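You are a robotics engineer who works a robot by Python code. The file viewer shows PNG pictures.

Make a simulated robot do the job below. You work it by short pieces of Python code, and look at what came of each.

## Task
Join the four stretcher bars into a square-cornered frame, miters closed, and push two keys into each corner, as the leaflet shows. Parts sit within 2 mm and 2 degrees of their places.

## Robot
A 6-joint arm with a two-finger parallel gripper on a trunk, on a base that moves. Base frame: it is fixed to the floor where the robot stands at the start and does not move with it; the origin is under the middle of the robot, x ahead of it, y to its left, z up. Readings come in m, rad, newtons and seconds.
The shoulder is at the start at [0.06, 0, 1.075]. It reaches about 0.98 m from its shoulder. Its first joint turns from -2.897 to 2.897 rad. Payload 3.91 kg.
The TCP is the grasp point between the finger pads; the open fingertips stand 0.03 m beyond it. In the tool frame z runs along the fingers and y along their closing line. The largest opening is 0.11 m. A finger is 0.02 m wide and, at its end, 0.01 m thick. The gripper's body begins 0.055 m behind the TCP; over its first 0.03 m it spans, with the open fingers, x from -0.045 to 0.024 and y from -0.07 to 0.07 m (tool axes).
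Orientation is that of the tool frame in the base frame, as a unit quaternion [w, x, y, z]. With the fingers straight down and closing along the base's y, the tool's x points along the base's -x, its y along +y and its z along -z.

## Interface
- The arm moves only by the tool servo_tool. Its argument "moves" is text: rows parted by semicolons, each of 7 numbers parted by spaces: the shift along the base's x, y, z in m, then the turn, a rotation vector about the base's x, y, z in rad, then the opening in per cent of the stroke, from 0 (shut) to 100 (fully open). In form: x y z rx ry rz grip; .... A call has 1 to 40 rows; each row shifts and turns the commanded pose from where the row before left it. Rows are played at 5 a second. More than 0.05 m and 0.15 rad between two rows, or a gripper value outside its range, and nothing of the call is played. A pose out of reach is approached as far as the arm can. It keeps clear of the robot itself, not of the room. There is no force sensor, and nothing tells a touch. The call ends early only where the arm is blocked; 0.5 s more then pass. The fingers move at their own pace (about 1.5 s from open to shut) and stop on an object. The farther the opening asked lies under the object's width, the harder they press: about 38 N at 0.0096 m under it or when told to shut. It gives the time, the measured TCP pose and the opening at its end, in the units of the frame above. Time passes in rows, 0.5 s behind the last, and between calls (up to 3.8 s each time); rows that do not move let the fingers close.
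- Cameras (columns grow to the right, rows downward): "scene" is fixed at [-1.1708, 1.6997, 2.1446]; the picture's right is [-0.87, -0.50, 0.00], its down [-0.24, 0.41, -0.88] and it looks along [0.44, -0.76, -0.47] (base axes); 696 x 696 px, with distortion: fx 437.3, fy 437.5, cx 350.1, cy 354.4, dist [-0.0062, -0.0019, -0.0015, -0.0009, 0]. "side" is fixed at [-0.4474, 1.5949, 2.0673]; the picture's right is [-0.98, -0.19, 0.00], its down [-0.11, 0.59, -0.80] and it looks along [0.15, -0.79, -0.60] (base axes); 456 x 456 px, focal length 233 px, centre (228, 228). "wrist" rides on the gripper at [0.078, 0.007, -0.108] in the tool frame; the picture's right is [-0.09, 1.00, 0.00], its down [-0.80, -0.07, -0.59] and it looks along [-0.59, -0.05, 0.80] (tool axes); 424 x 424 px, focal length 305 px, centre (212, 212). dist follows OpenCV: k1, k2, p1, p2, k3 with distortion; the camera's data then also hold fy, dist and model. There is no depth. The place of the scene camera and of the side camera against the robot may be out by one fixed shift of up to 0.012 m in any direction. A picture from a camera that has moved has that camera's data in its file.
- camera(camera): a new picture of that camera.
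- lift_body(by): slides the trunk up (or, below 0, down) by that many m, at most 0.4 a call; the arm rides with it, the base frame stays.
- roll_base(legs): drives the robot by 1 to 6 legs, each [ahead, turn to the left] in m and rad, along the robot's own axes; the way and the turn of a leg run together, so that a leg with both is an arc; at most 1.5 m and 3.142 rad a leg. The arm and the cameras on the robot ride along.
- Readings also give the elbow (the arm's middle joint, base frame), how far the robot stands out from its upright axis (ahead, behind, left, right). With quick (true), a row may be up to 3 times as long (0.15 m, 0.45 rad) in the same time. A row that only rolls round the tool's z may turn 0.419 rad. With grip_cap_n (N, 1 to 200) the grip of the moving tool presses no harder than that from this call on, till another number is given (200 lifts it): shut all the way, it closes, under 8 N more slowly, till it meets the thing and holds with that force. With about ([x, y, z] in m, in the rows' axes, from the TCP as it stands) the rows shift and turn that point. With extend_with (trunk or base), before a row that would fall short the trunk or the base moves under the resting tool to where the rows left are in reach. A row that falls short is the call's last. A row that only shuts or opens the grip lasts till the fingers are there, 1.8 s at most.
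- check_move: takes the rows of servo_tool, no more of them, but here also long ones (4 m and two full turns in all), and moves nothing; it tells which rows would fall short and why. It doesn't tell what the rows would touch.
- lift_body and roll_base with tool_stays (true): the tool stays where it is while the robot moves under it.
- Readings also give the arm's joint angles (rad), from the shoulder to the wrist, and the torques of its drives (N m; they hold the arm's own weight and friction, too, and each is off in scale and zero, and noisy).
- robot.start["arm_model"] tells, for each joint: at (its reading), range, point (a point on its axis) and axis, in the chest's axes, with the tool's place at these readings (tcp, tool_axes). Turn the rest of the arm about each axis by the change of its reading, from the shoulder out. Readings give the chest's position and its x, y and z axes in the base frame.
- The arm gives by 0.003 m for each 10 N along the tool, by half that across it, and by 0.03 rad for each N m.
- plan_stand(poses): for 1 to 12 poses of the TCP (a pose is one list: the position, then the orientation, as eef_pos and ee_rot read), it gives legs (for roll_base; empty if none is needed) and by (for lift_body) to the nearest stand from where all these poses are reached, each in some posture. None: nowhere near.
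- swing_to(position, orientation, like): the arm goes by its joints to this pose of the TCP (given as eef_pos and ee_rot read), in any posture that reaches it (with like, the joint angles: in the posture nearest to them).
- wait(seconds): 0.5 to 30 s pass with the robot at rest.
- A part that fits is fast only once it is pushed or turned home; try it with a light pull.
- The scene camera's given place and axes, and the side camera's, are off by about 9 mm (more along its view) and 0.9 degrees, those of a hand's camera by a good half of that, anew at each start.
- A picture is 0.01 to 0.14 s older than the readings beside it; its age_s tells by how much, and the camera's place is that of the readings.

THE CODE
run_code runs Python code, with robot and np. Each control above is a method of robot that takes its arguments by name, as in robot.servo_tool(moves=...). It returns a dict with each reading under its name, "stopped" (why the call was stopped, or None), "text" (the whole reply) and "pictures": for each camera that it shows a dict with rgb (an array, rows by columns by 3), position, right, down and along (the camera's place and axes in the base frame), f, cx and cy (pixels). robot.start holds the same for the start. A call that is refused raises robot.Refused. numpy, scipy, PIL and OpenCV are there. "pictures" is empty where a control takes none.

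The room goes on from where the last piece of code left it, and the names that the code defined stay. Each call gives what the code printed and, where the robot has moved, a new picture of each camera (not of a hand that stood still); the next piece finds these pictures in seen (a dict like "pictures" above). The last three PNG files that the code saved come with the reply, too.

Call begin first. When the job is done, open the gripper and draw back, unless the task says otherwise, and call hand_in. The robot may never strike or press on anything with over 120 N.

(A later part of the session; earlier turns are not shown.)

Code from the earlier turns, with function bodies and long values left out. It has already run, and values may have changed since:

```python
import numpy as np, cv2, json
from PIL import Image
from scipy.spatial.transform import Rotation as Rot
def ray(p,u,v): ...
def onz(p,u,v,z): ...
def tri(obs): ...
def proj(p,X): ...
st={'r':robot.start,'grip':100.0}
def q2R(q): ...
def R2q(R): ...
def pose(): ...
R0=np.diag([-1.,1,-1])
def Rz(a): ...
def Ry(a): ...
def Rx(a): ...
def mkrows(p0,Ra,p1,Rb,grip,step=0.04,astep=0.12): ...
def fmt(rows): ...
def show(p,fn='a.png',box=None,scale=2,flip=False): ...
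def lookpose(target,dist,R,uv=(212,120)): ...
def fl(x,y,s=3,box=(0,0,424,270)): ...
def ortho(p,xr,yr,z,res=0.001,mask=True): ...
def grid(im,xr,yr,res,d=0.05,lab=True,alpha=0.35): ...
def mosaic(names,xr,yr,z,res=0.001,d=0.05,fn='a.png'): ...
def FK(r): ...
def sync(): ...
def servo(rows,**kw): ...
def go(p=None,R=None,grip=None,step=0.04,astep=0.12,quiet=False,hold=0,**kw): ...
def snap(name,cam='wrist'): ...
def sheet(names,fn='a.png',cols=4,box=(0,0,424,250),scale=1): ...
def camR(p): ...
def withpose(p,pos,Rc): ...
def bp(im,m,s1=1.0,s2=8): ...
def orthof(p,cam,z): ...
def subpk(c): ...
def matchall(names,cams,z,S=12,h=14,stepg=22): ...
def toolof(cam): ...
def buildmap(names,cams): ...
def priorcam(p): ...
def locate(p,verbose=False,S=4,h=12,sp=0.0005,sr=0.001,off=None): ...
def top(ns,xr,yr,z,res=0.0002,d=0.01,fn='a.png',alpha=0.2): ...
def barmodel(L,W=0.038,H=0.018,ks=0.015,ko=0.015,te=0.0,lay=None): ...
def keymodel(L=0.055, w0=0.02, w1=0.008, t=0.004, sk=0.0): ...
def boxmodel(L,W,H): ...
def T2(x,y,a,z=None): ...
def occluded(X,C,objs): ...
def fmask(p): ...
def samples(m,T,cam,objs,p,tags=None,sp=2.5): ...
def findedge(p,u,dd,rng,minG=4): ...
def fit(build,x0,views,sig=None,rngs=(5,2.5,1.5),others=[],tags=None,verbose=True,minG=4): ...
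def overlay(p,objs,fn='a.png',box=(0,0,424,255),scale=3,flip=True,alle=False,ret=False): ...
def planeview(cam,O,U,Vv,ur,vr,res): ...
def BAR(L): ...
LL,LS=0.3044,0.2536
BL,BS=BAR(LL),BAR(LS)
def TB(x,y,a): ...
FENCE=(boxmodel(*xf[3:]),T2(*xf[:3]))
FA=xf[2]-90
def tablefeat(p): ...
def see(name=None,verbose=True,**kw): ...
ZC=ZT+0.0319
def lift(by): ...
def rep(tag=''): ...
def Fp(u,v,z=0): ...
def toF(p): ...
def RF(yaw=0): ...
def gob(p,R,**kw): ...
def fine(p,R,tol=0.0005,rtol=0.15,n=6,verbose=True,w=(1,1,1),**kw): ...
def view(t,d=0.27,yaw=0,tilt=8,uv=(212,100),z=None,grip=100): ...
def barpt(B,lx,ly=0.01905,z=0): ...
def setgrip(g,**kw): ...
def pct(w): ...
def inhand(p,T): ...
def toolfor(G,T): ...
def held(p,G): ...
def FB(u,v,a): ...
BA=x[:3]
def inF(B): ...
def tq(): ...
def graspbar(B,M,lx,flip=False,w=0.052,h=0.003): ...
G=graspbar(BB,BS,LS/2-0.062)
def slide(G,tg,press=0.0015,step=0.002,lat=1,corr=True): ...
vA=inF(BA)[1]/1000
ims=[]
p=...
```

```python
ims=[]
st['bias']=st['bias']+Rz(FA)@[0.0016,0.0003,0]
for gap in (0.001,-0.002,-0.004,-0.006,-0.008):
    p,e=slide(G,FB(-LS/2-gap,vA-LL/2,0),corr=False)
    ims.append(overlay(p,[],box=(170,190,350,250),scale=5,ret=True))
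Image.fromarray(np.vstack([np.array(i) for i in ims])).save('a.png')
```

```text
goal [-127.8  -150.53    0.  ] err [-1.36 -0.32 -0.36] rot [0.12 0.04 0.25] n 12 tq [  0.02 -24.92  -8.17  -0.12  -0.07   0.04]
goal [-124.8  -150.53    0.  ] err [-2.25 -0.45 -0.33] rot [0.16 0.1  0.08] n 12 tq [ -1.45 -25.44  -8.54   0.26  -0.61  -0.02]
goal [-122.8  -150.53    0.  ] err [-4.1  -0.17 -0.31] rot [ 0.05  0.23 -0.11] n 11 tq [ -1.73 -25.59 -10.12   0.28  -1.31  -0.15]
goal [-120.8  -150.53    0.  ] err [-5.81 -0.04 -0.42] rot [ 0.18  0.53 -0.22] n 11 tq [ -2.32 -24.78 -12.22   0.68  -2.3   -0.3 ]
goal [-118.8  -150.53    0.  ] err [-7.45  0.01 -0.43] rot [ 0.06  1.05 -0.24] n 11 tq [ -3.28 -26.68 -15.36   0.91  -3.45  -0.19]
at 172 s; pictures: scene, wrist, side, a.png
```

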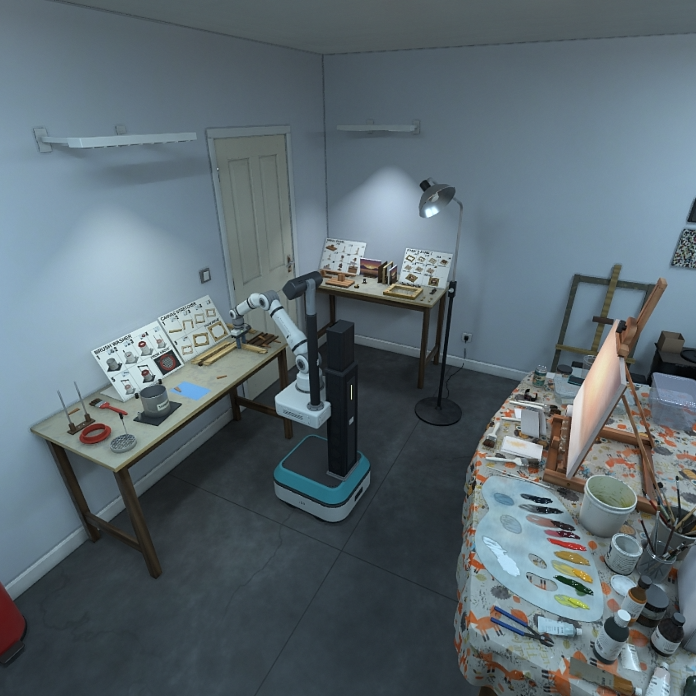

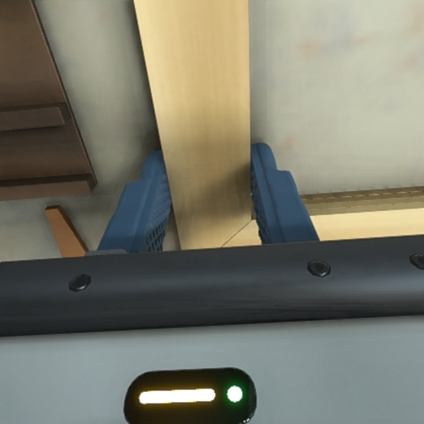

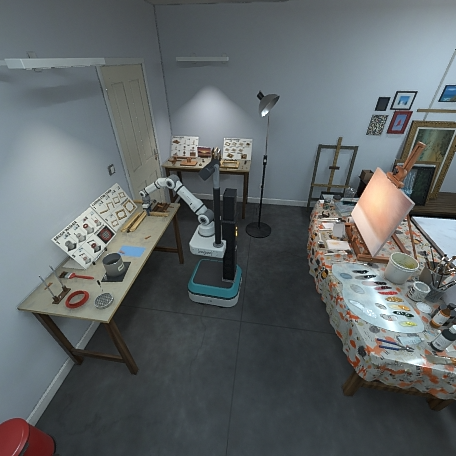

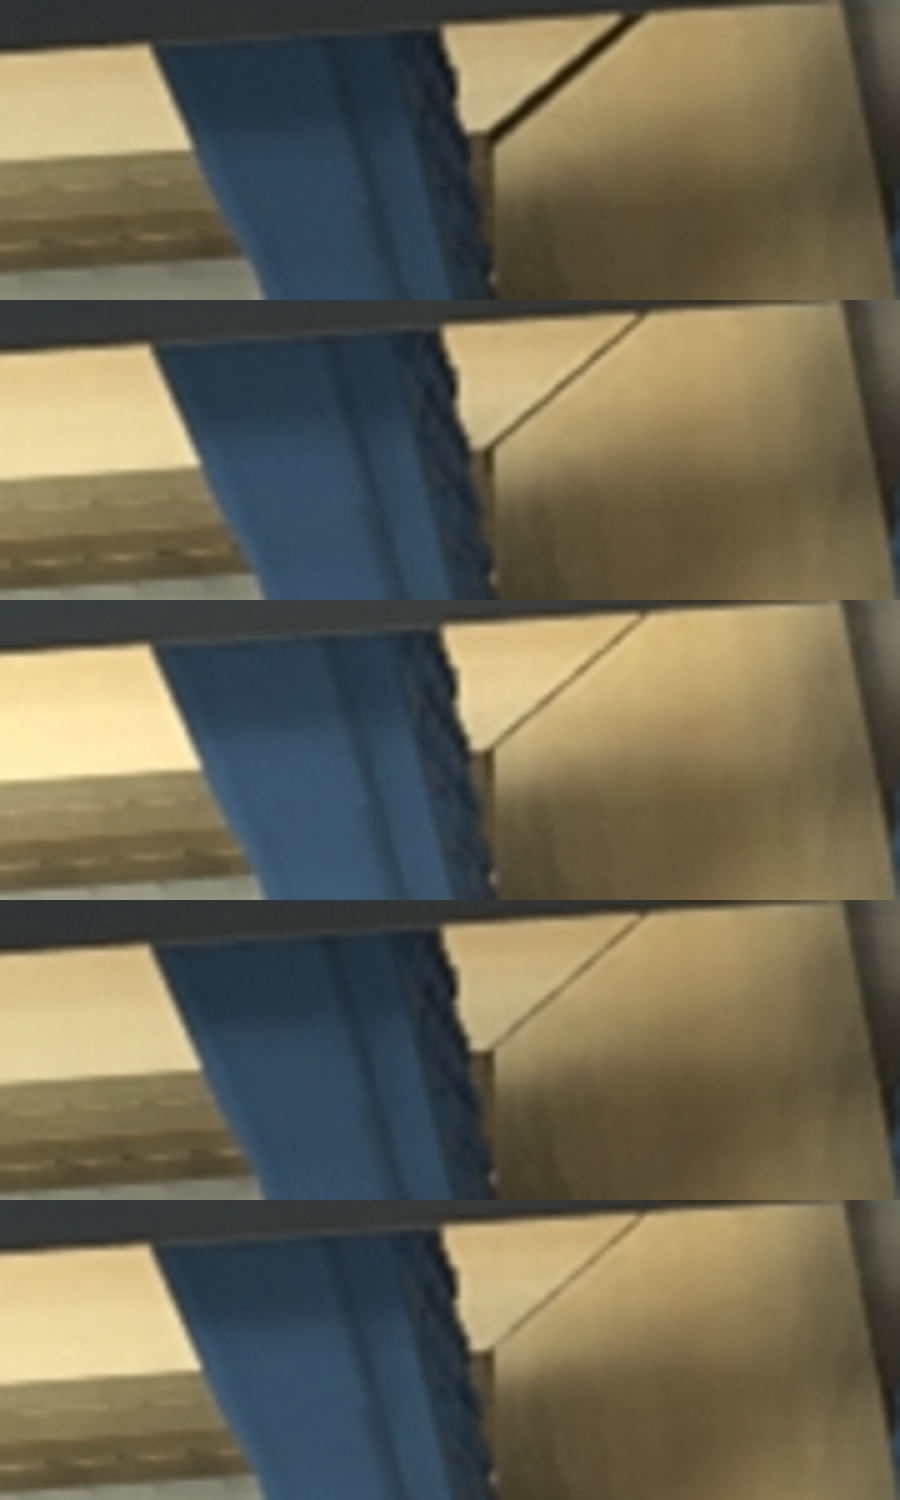

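```python
ims=[]
for gap in (-0.002,0.001,0.004,0.008):
    p,e=slide(G,FB(-LS/2-gap,vA-LL/2,0),corr=False,press=0.0005)
    ims.append(overlay(p,[],box=(170,180,424,250),scale=4,ret=True))
    x=fit(lambda x:[(BL,TB(*x))],BA,[p],sig=[0.01,0.0005,1],rngs=(6,3,1.5),others=[(BS,held(p,G))],verbose=False);print('   A',inF(x),'A right end u',(toF(barpt(x,-0.114,0))[0]*1000).round(2))
Image.fromarray(np.vstack([np.array(i) for i in ims])).save('a.png')
```

```text
goal [-124.8  -150.53    0.  ] err [-1.7   0.04 -0.52] rot [ 0.11  0.69 -0.16] n 11 tq [ -1.75 -24.98  -8.49   0.49  -0.8   -0.19]
   A [-0.58  2.45 90.1 ] A right end u -0.38
goal [-127.8  -150.53    0.  ] err [ 0.07  0.18 -0.49] rot [0.13 0.55 0.13] n 11 tq [  0.25 -27.25  -7.79  -0.28  -0.22  -0.06]
   A [-0.78  2.2  90.14] A right end u -0.5
goal [-130.8  -150.53    0.  ] err [ 0.08 -0.18 -0.23] rot [0.21 0.32 0.26] n 11 tq [ -0.18 -26.36  -8.48  -0.1   -0.01   0.05]
   A [-0.53  1.78 89.95] A right end u -0.63
goal [-134.8  -150.53    0.  ] err [ 0.24 -0.53  0.25] rot [0.12 0.21 0.24] n 16 tq [ -0.24 -27.55  -8.08  -0.09  -0.03   0.05]
   A [-0.44  1.96 89.98] A right end u -0.48
at 175 s; pictures: scene, wrist, side, a.png
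```

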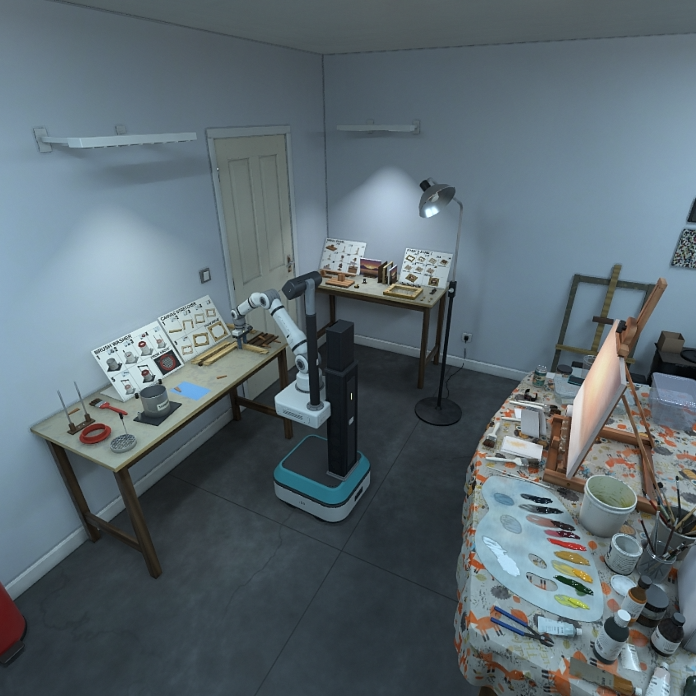

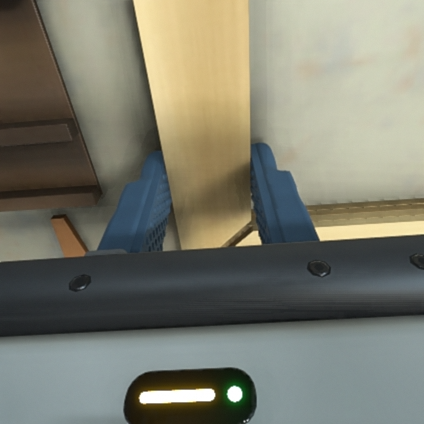

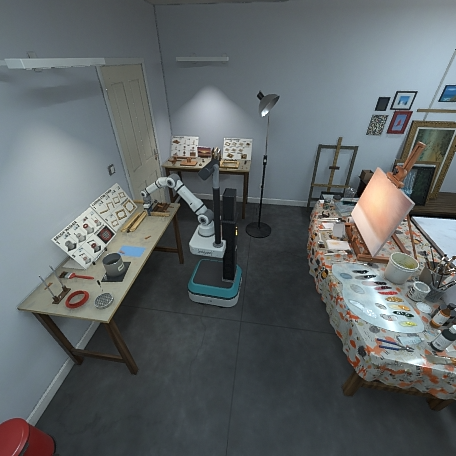

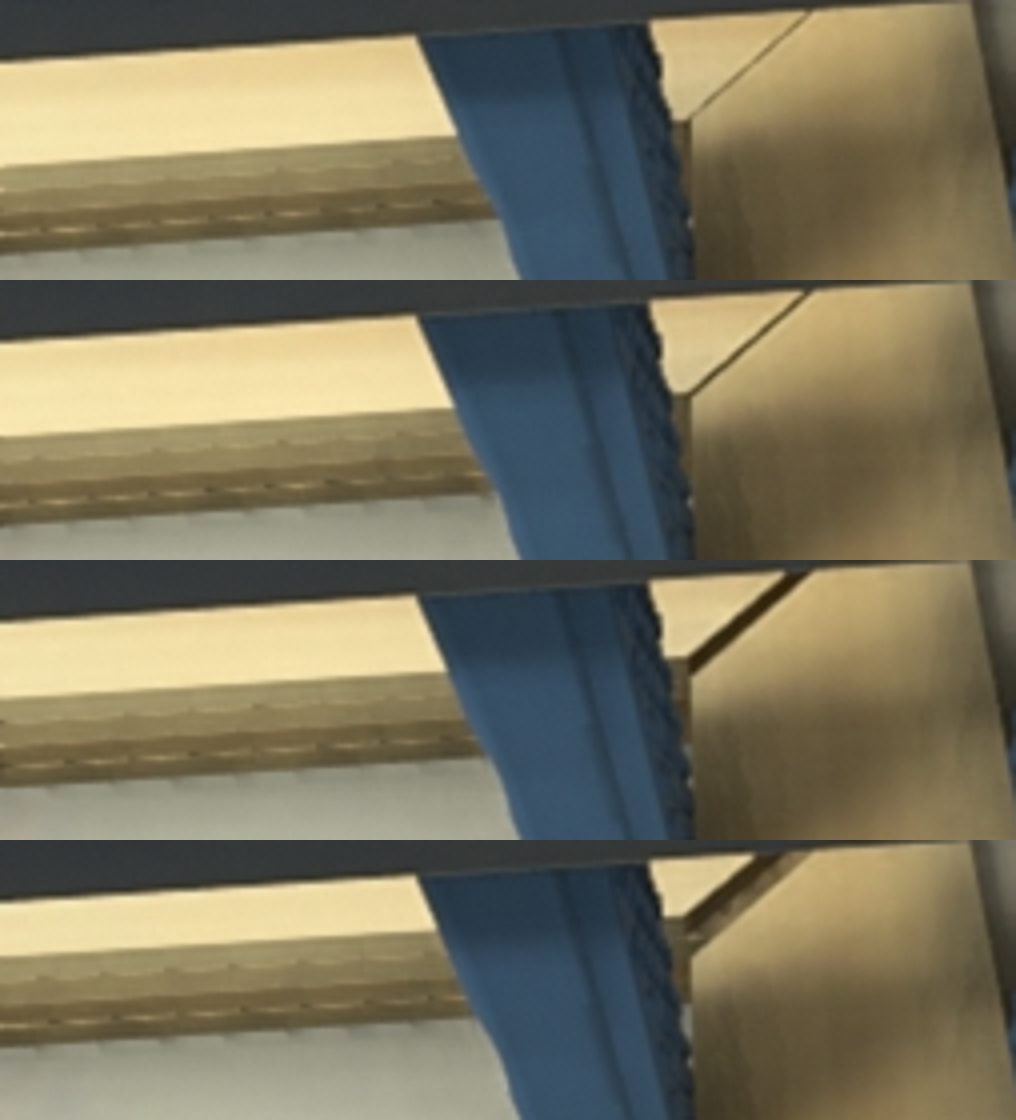

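```python
ims=[]
for gap in (0.004,0.001,-0.001,-0.003,-0.006,0.0,0.004):
    p,e=slide(G,FB(-LS/2-gap,vA-LL/2+0.001,0),corr=gap>0.0005,press=0.001)
    ims.append(overlay(p,[],box=(190,195,330,245),scale=5,ret=True))
    x=fit(lambda x:[(BL,TB(*x))],BA,[p],sig=[0.01,0.002,1],rngs=(6,3,1.5),others=[(BS,held(p,G))],verbose=False);print('   A',inF(x),'A right end u',(toF(barpt(x,-0.114,0))[0]*1000).round(2))
ims.append(ims[-1])
Image.fromarray(np.hstack([np.vstack([np.array(i) for i in ims[:4]]),np.vstack([np.array(i) for i in ims[4:]])])).save('a.png')
```

```text
goal [-130.8  -149.53    0.  ] err [-1.82 -0.47 -0.23] rot [0.13 0.45 0.33] n 12 tq [ -0.56 -25.46  -7.99   0.24  -0.24   0.03]
   A [-0.38  1.91 90.02] A right end u -0.33
goal [-127.8  -149.53    0.  ] err [-1.73  0.06  0.05] rot [0.12 0.33 0.31] n 11 tq [ -0.57 -26.01  -7.54   0.23  -0.38   0.04]
   A [-0.24  1.93 90.09] A right end u -0.06
goal [-125.8  -149.53    0.  ] err [-1.15 -0.52 -0.24] rot [0.17 0.43 0.18] n 11 tq [ -0.34 -24.85  -8.45  -0.02  -0.19   0.08]
   A [-0.41  2.65 90.08] A right end u -0.26
goal [-123.8  -149.53    0.  ] err [-2.95 -0.31 -0.51] rot [0.16 0.28 0.09] n 11 tq [ -0.91 -27.29 -10.05   0.3   -1.03  -0.11]
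   A [-0.57  2.97 90.09] A right end u -0.4
goal [-120.8  -149.53    0.  ] err [-5.54 -0.35 -0.74] rot [0.23 0.75 0.07] n 11 tq [ -1.49 -26.75 -13.83   0.47  -2.72  -0.06]
   A [-0.56  2.95 90.03] A right end u -0.5
goal [-126.8  -149.53    0.  ] err [ 0.17 -0.31 -0.52] rot [ 0.12  0.52 -0.04] n 11 tq [  0.01 -25.54  -6.77   0.03  -0.05  -0.22]
   A [-0.52  2.94 90.05] A right end u -0.42
goal [-130.8  -149.53    0.  ] err [ 1.52 -0.09 -0.71] rot [0.26 0.27 0.15] n 10 tq [  0.17 -23.35  -6.48  -0.34   0.13   0.05]
   A [-0.42  2.14 89.94] A right end u -0.55
at 181 s; pictures: scene, wrist, side, a.png
```

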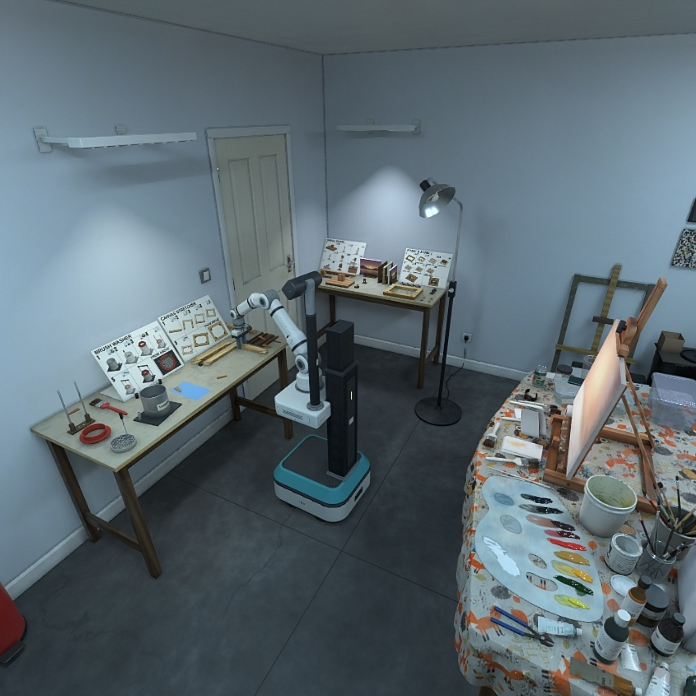

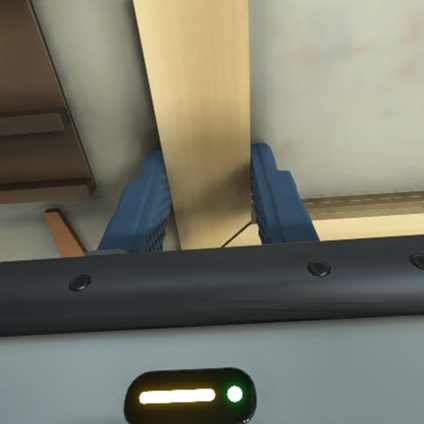

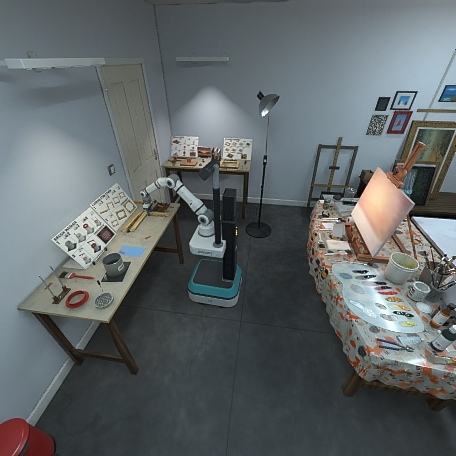

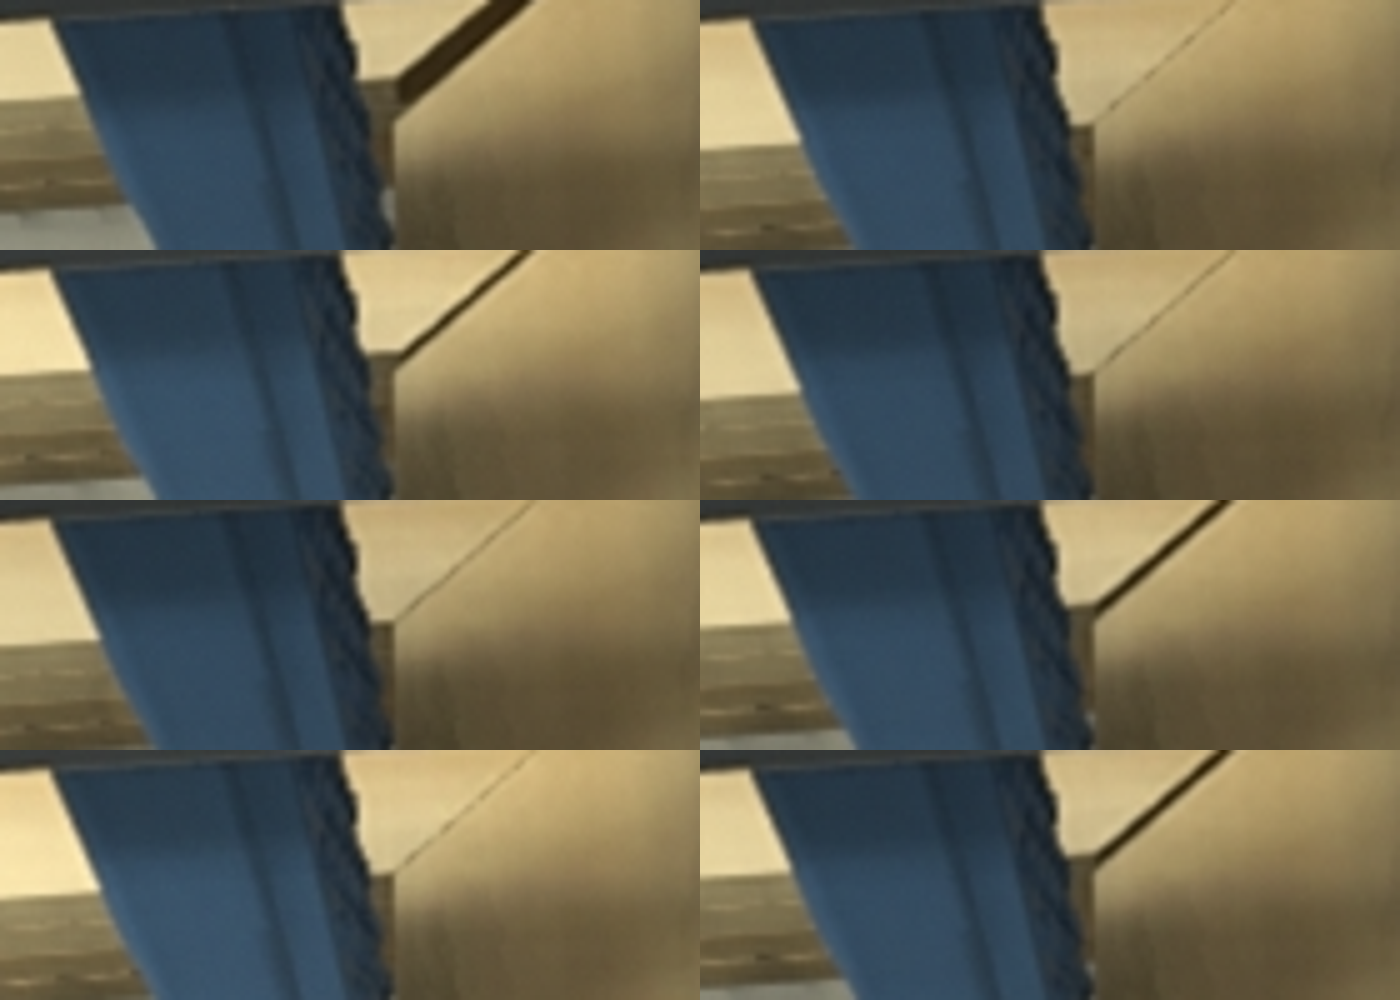

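```python
vA=0.0028
for i in range(6):
    p,e=slide(G,FB(-LS/2+0.0012+0.0003*(i%2),vA-LL/2,0),press=0.001)
    x=fit(lambda x:[(BS,TB(*x))],FB(-LS/2,vA-LL/2,0),[p],sig=[0.001,0.002,1],rngs=(3,2,1.5),verbose=False);print('  B',inF(x))
    if abs(inF(x)[2])<0.12 and abs(e[1])<0.0004 and e[0]>-0.0016: break
setgrip(pct(0.050));go(st['cp']+[0,0,0.05],quiet=True);setgrip(100)
V=[view((0.67,-0.125),0.25),view((0.50,-0.11),0.25,tilt=12)]
x=fit(lambda x:[(BL,TB(*x[:3])),(BS,TB(*x[3:]))],np.r_[BA,FB(-LS/2,vA-LL/2,0)],V,others=[FENCE],rngs=(4,2,1.5));BA=x[:3];BB=x[3:]
print(inF(BA),inF(BB))
show(V[0],box=(130,40,300,170),scale=7,flip=True)
```

```text
goal [-125.6 -149.4    0. ] err [-1.65 -0.03 -0.71] rot [0.23 0.33 0.21] n 11 tq [ -0.79 -25.1   -8.54   0.05  -0.41   0.02]
  B [-127.38 -149.29    0.08]
goal [-125.3 -149.4    0. ] err [-1.79 -0.08 -0.59] rot [0.19 0.31 0.12] n 11 tq [ -2.19 -24.7   -9.11   0.53  -0.7   -0.02]
  B [-127.17 -149.29   -0.01]
goal [-125.6 -149.4    0. ] err [-0.93 -0.12 -1.05] rot [ 0.36  0.32 -0.17] n 11 tq [ -0.19 -25.43  -7.98   0.08  -0.77   0.22]
  B [-127.19 -148.86   -0.26]
goal [-125.3 -149.4    0. ] err [-1.41 -0.14 -0.56] rot [ 0.06  0.28 -0.33] n 11 tq [ -1.02 -25.95  -9.29   0.51  -1.12   0.04]
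  B [-126.93 -148.94   -0.41]
goal [-125.6 -149.4    0. ] err [-1.03 -0.31 -0.6 ] rot [ 0.29  0.21 -0.19] n 11 tq [ -1.18 -25.52  -9.51   0.01  -1.06  -0.1 ]
  B [-126.73 -149.16   -0.29]
goal [-125.3 -149.4    0. ] err [-1.39 -0.33 -0.54] rot [ 0.25  0.15 -0.14] n 11 tq [ -1.14 -25.37  -9.61   0.24  -0.91  -0.18]
  B [-126.66 -149.26   -0.25]
fit [ 0.72313  0.00952 92.72953  0.60361 -0.14775  2.60328] n 507 med|e| 0.07 sd [0.00005 0.00013 0.04082 0.00006 0.00003 0.02091]
[-0.32  1.56 89.97] [-127.29 -149.76   -0.16]
at 190 s; pictures: scene, wrist, side, a.png
```

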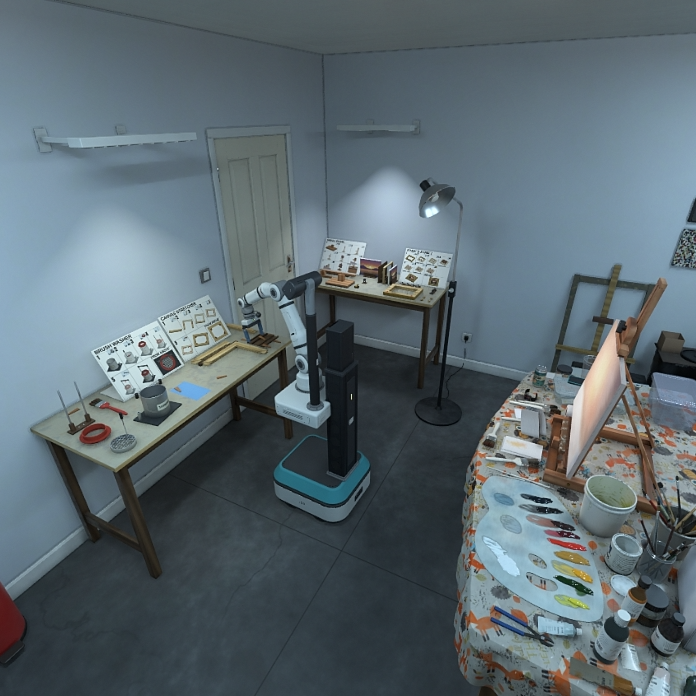

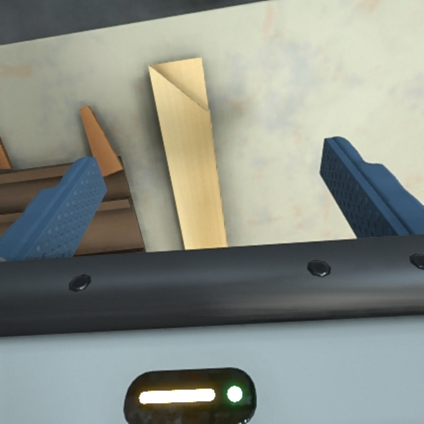

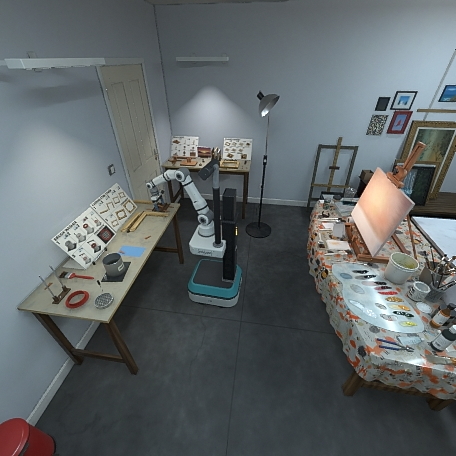

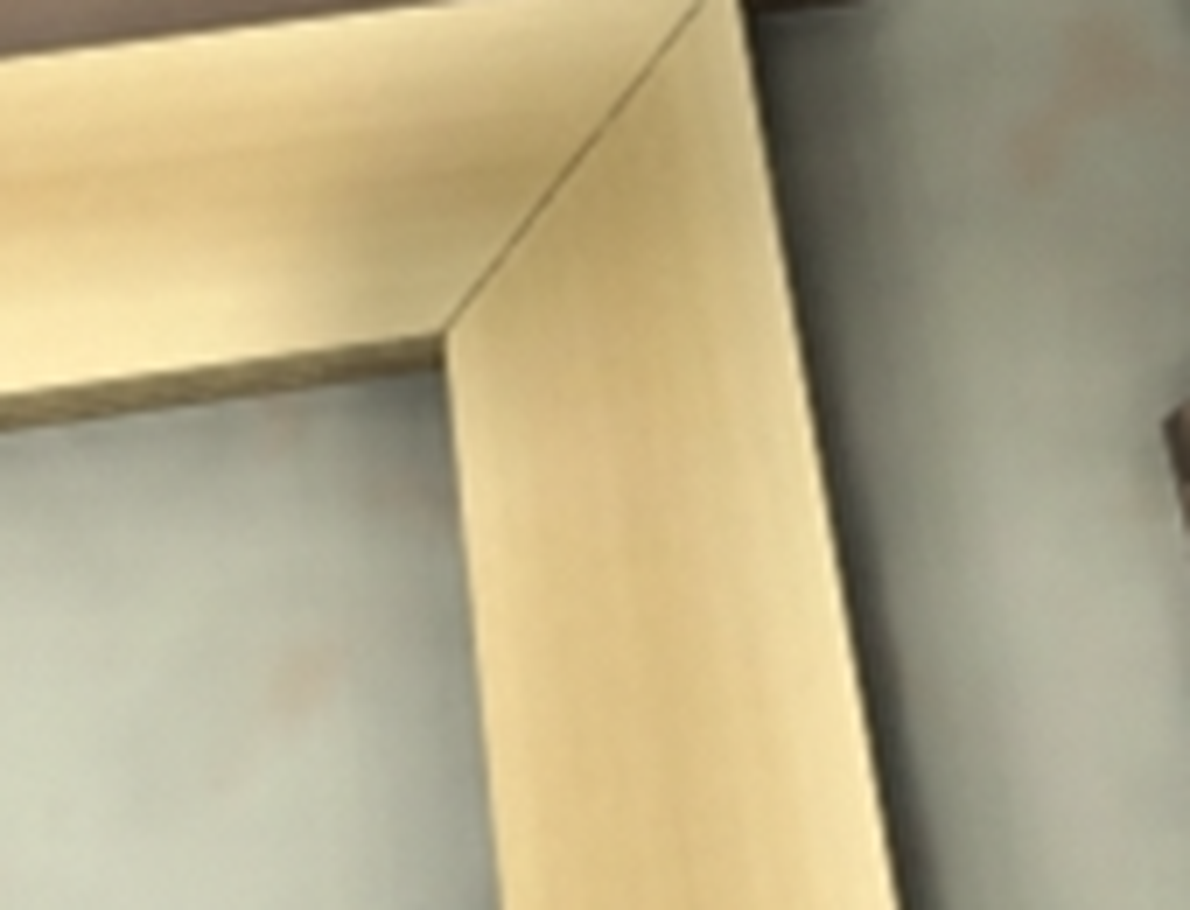

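```python
def chk(poses,grip=None):
    p0,Ra=st['cp'],st['cR'];rows=[]
    for p,R in poses:
        rows.append(list(np.array(p)-p0)+list(Rot.from_matrix(R@Ra.T).as_rotvec())+[st['grip']]);p0,Ra=np.array(p),R
    print(robot.check_move(moves=fmt(rows))['text'])
go([0.62,-0.2,1.0],R0,quiet=True)
V=[view((0.83,-0.33),0.30,yaw=-10,tilt=-20),view((0.90,-0.325),0.27,yaw=0,tilt=-38,uv=(212,100))]
print([v['nm'] for v in V],st['r']['joint angles'])
x=fit(lambda x:[(BS,TB(*x))],[0.853,-0.309,182.5],V,rngs=(10,5,2,1.5));BC=x
overlay(V[0],[(BS,TB(*BC))]);overlay(V[1],[(BS,TB(*BC))],'b.png')
for tl in (25,30,35):
    R=Rz(BC[2]-180)@Ry(-tl)@R0
    chk([(barpt(BC,0.01,z=ZC+0.07),R),(barpt(BC,0.01,z=ZC+0.005),R),(barpt(BC,0.01,z=ZC+0.07),R),(np.array([0.72,-0.25,ZC+0.07]),R),(np.array([0.62,0.0,ZC+0.07]),R),(np.array([0.55,0.135,ZC+0.07]),R),(np.array([0.55,0.135,ZC]),R)])
```

```text
[0, 0] [0.48, 0.894, 0.0, 0.955, 0.442, 0.737, -0.723]
fit [  0.85154  -0.3051  183.70034] n 320 med|e| 0.33 sd [0.00013 0.00004 0.03736]
would fall short: row 1, 2, 3 (row 1: the arm is stretched; short by 0.008 m and 0.035 rad; another posture of the arm reaches the last pose; with extend_with the robot looks for a place from which the rows are in reach)
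every row is in reach
every row is in reach
at 194 s; pictures: scene, wrist, side, a.png, b.png
```

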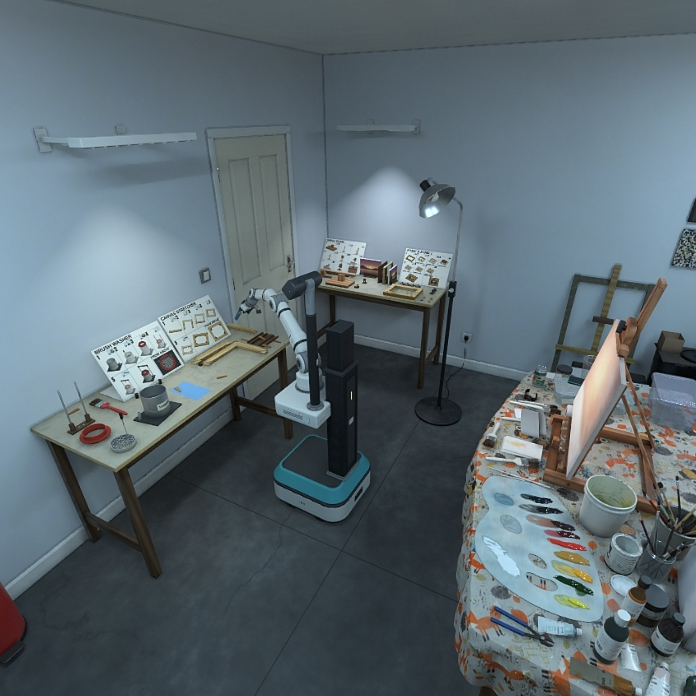

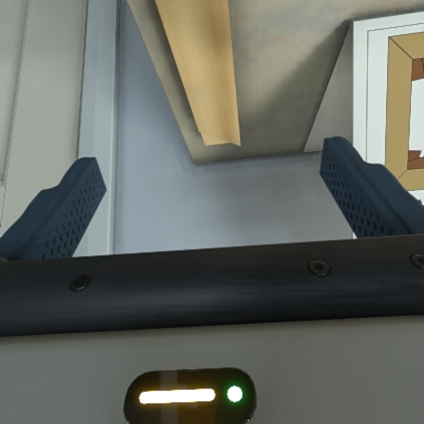

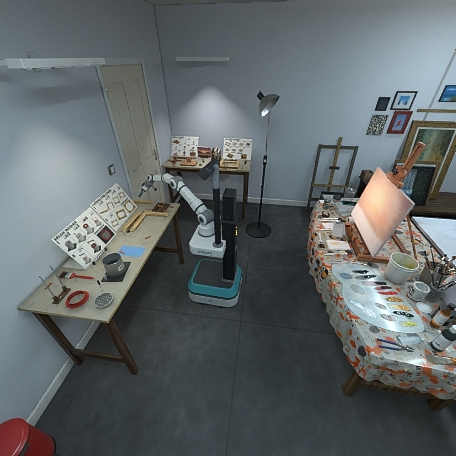

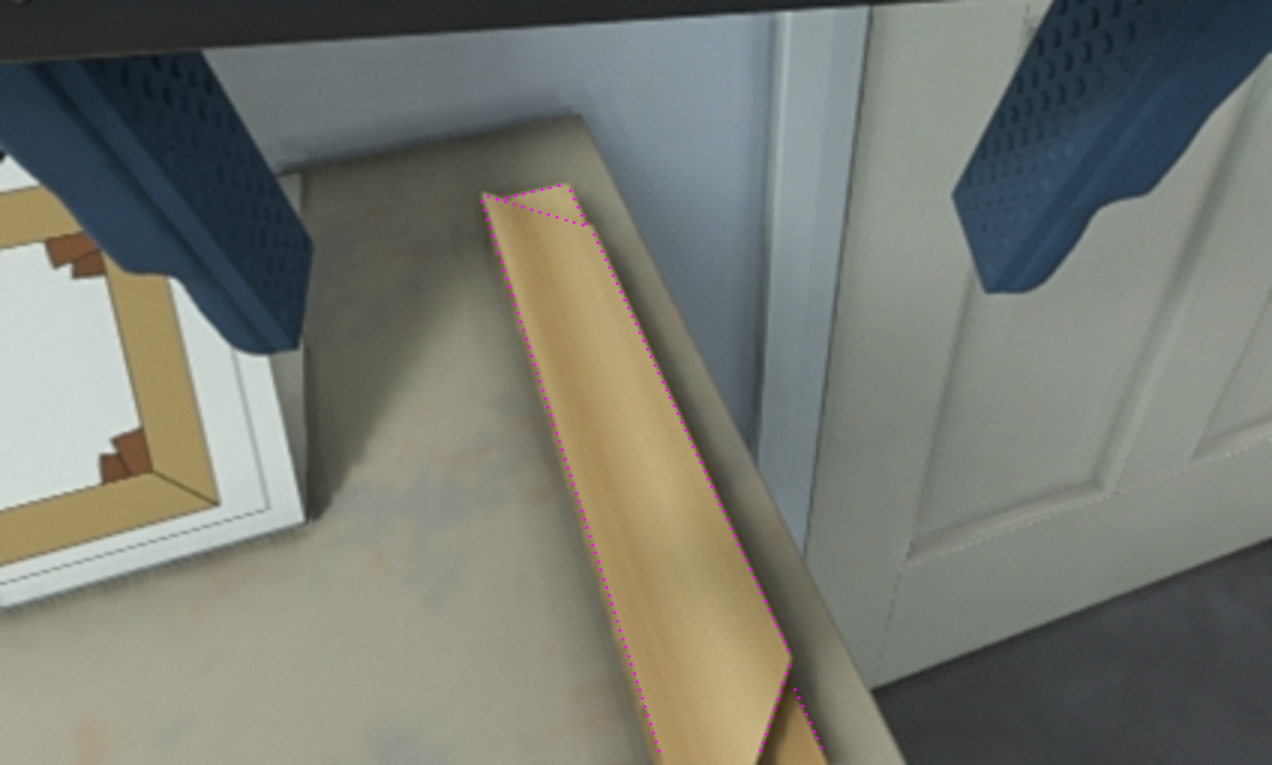

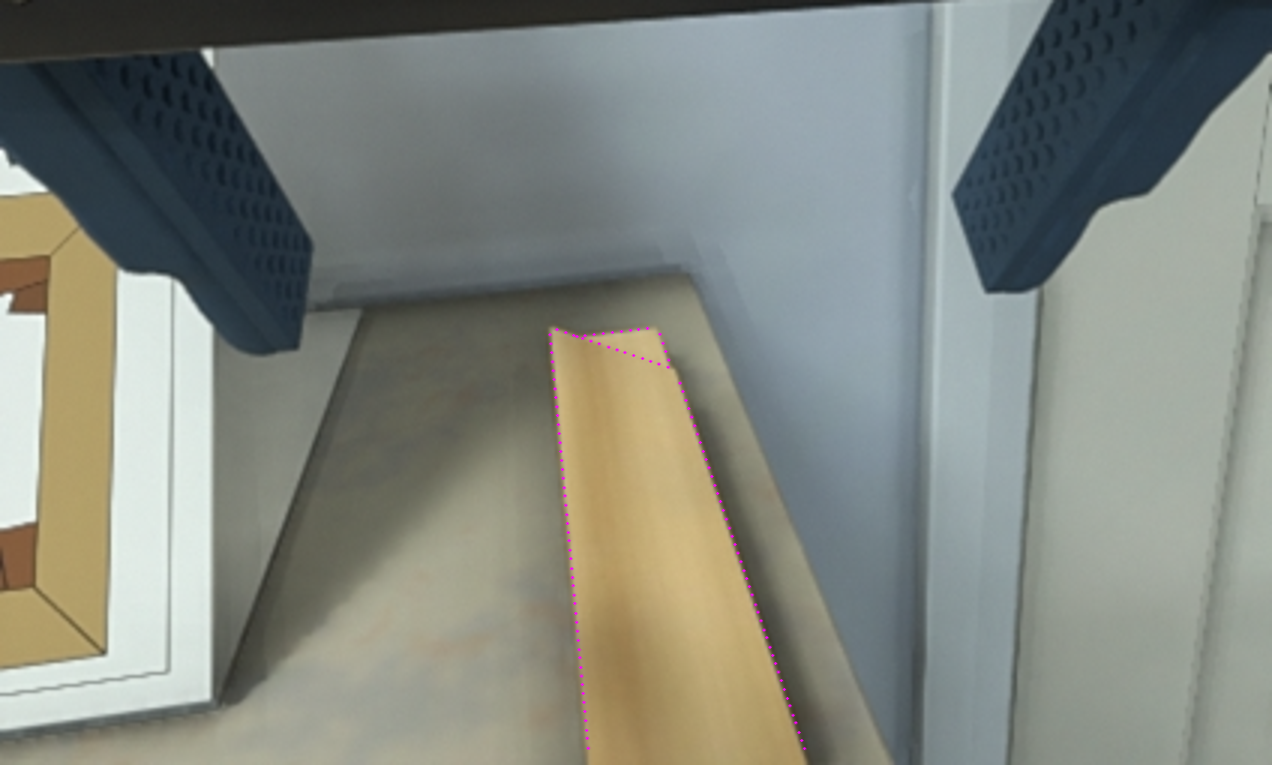

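```python
R=Rz(BC[2]-180)@Ry(-32)@R0
gob(barpt(BC,0.016,z=ZC+0.06),R,grip=pct(0.06))
fine(barpt(BC,0.016,z=ZC+0.03),R,tol=0.001,rtol=0.3,n=3)
p=fine(barpt(BC,0.016,z=ZC+0.004),R,tol=0.001,rtol=0.3,n=3)
setgrip(0);print(setgrip(0))
p=see();x=fit(lambda x:[(BS,TB(*x))],BC,[p],sig=[0.0005,0.002,1],rngs=(5,2,1.5));G=inhand(p,TB(*x))
go(st['cp']+[0,0,0.055],step=0.015,quiet=True)
p=see();overlay(p,[(BS,held(p,G))])
go([0.62,-0.31,st['cp'][2]],step=0.025);print(st['r']['joint angles'])
```

```text
fine 2 err mm [ 0.38  0.53 -0.43] deg [0.19 0.07 0.  ] n 0 bias [-1.2 -1.  -2.2] open 0.0605
fine 3 err mm [0.02 0.06 0.39] deg [-0.26 -0.2  -0.09] n 0 bias [-0.9 -1.2 -3. ] open 0.0605
0.0375
loc n 0 tool [ 0.8374 -0.3252  0.8549] vs prior [0. 0. 0.] vs cmd [-0.34 -1.3  -2.26] sd [0. 0. 0.]
fit [  0.85211  -0.30551 183.55895] n 182 med|e| 0.23 sd [0.00017 0.00004 0.0296 ]
loc n 0 tool [ 0.8374 -0.3239  0.9081] vs prior [0. 0. 0.] vs cmd [-0.28 -0.04 -4.1 ] sd [0. 0. 0.]
at [ 0.6205 -0.312   0.9083] err mm [ 0.5 -2.  -3.9] fk [-0.3 -1.9 -3.2] rot [ 0.28 -0.35 -0.09] open 0.0375 t 203.7
[0.614, 0.536, 0.0, 1.698, 0.679, 0.555, -1.201]
at 204 s; pictures: scene, wrist, side, a.png
```

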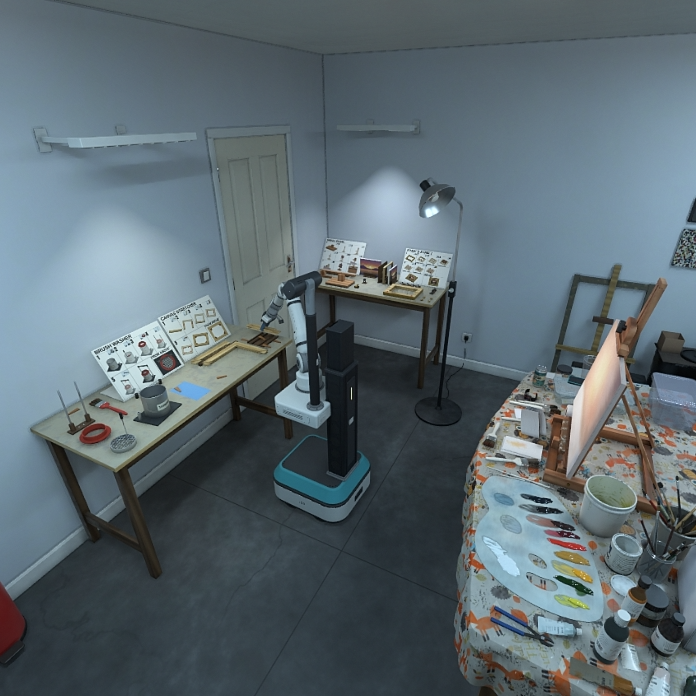

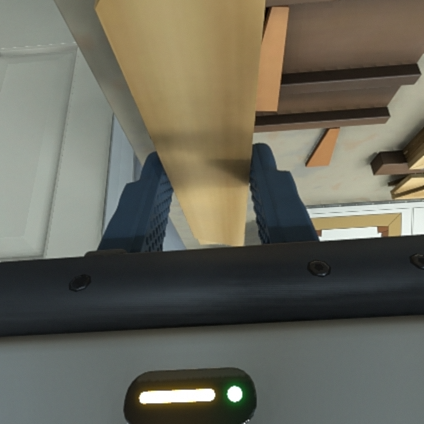

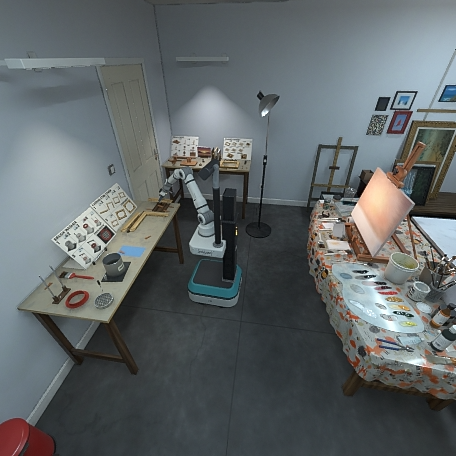

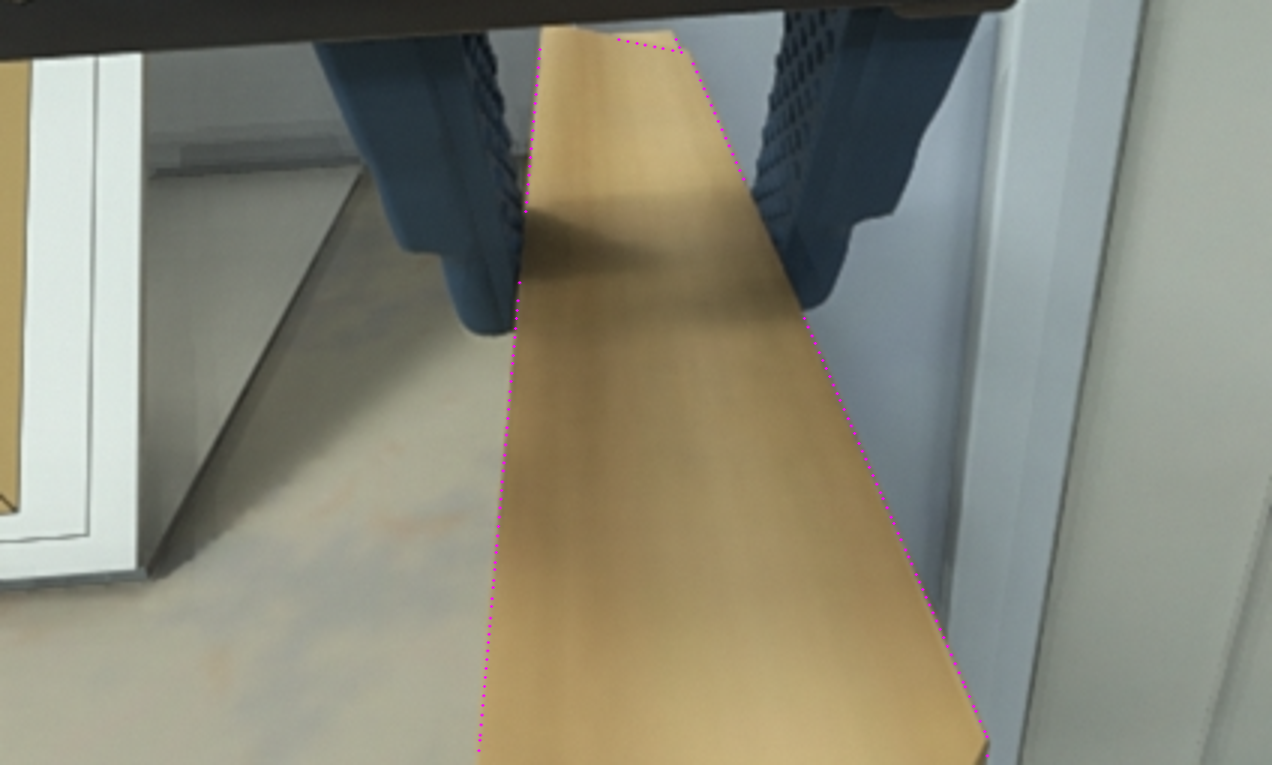

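```python
vA=0.0023
tg=FB(-LS/2-0.045,vA+LL/2,180)
t,R=toolfor(G,TB(*tg));print(t)
gob([0.63,-0.1,t[2]+0.055],R,step=0.02);print(st['r']['joint angles'])
gob([0.63,0.12,t[2]+0.055],R,step=0.015);print(st['r']['joint angles'])
gob(t+[0,0,0.055],R,step=0.015);print(st['r']['joint angles'])
p=fine(t+[0,0,0.03],R,tol=0.001,rtol=0.25,n=3)
p=fine(t+[0,0,0.006],R,tol=0.0008,rtol=0.25,n=4)
overlay(p,[(BS,held(p,G)),(BL,TB(*BA))],'b.png')
gob(t+[0,0,-0.0005],R,step=0.003,hold=1)
setgrip(pct(0.052));go(st['cp']+[0,0,0.06],quiet=True);setgrip(100)
V=[view((0.66,0.13),0.25),view((0.50,0.14),0.25,tilt=12)]
x=fit(lambda x:[(BL,TB(*x[:3])),(BS,TB(*x[3:]))],np.r_[BA,tg],V,others=[FENCE],rngs=(6,3,1.5));BA=x[:3];BC=x[3:]
print(inF(BA),inF(BC),inF(tg))
overlay(V[0],[(BL,TB(*BA)),(BS,TB(*BC)),FENCE])
```

```text
[0.5295 0.1345 0.8549]
[0.225, 0.374, 0.0, 1.963, 0.508, 0.295, -0.73]
[-0.248, 0.38, 0.0, 1.955, -0.421, 0.281, 0.578]
[-0.344, 0.197, 0.0, 2.238, -0.778, 0.232, 1.018]
fine 3 err mm [ 0.05  0.32 -0.4 ] deg [0.01 0.19 0.29] n 32 bias [-0.  -1.4 -2.4] open 0.0375
fine 2 err mm [ 0.48 -0.1   0.47] deg [ 0.1   0.09 -0.01] n 13 bias [-1.2 -1.9 -3.7] open 0.0375
fit [  0.723     0.01093  92.71159   0.54487   0.15461 182.8768 ] n 546 med|e| 0.15 sd [0.00005 0.00009 0.03117 0.00007 0.00003 0.02438]
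[-0.39  2.97 89.95] [-171.39  155.07  180.11] [-171.8  154.5  180. ]
at 222 s; pictures: scene, wrist, side, b.png, a.png
```

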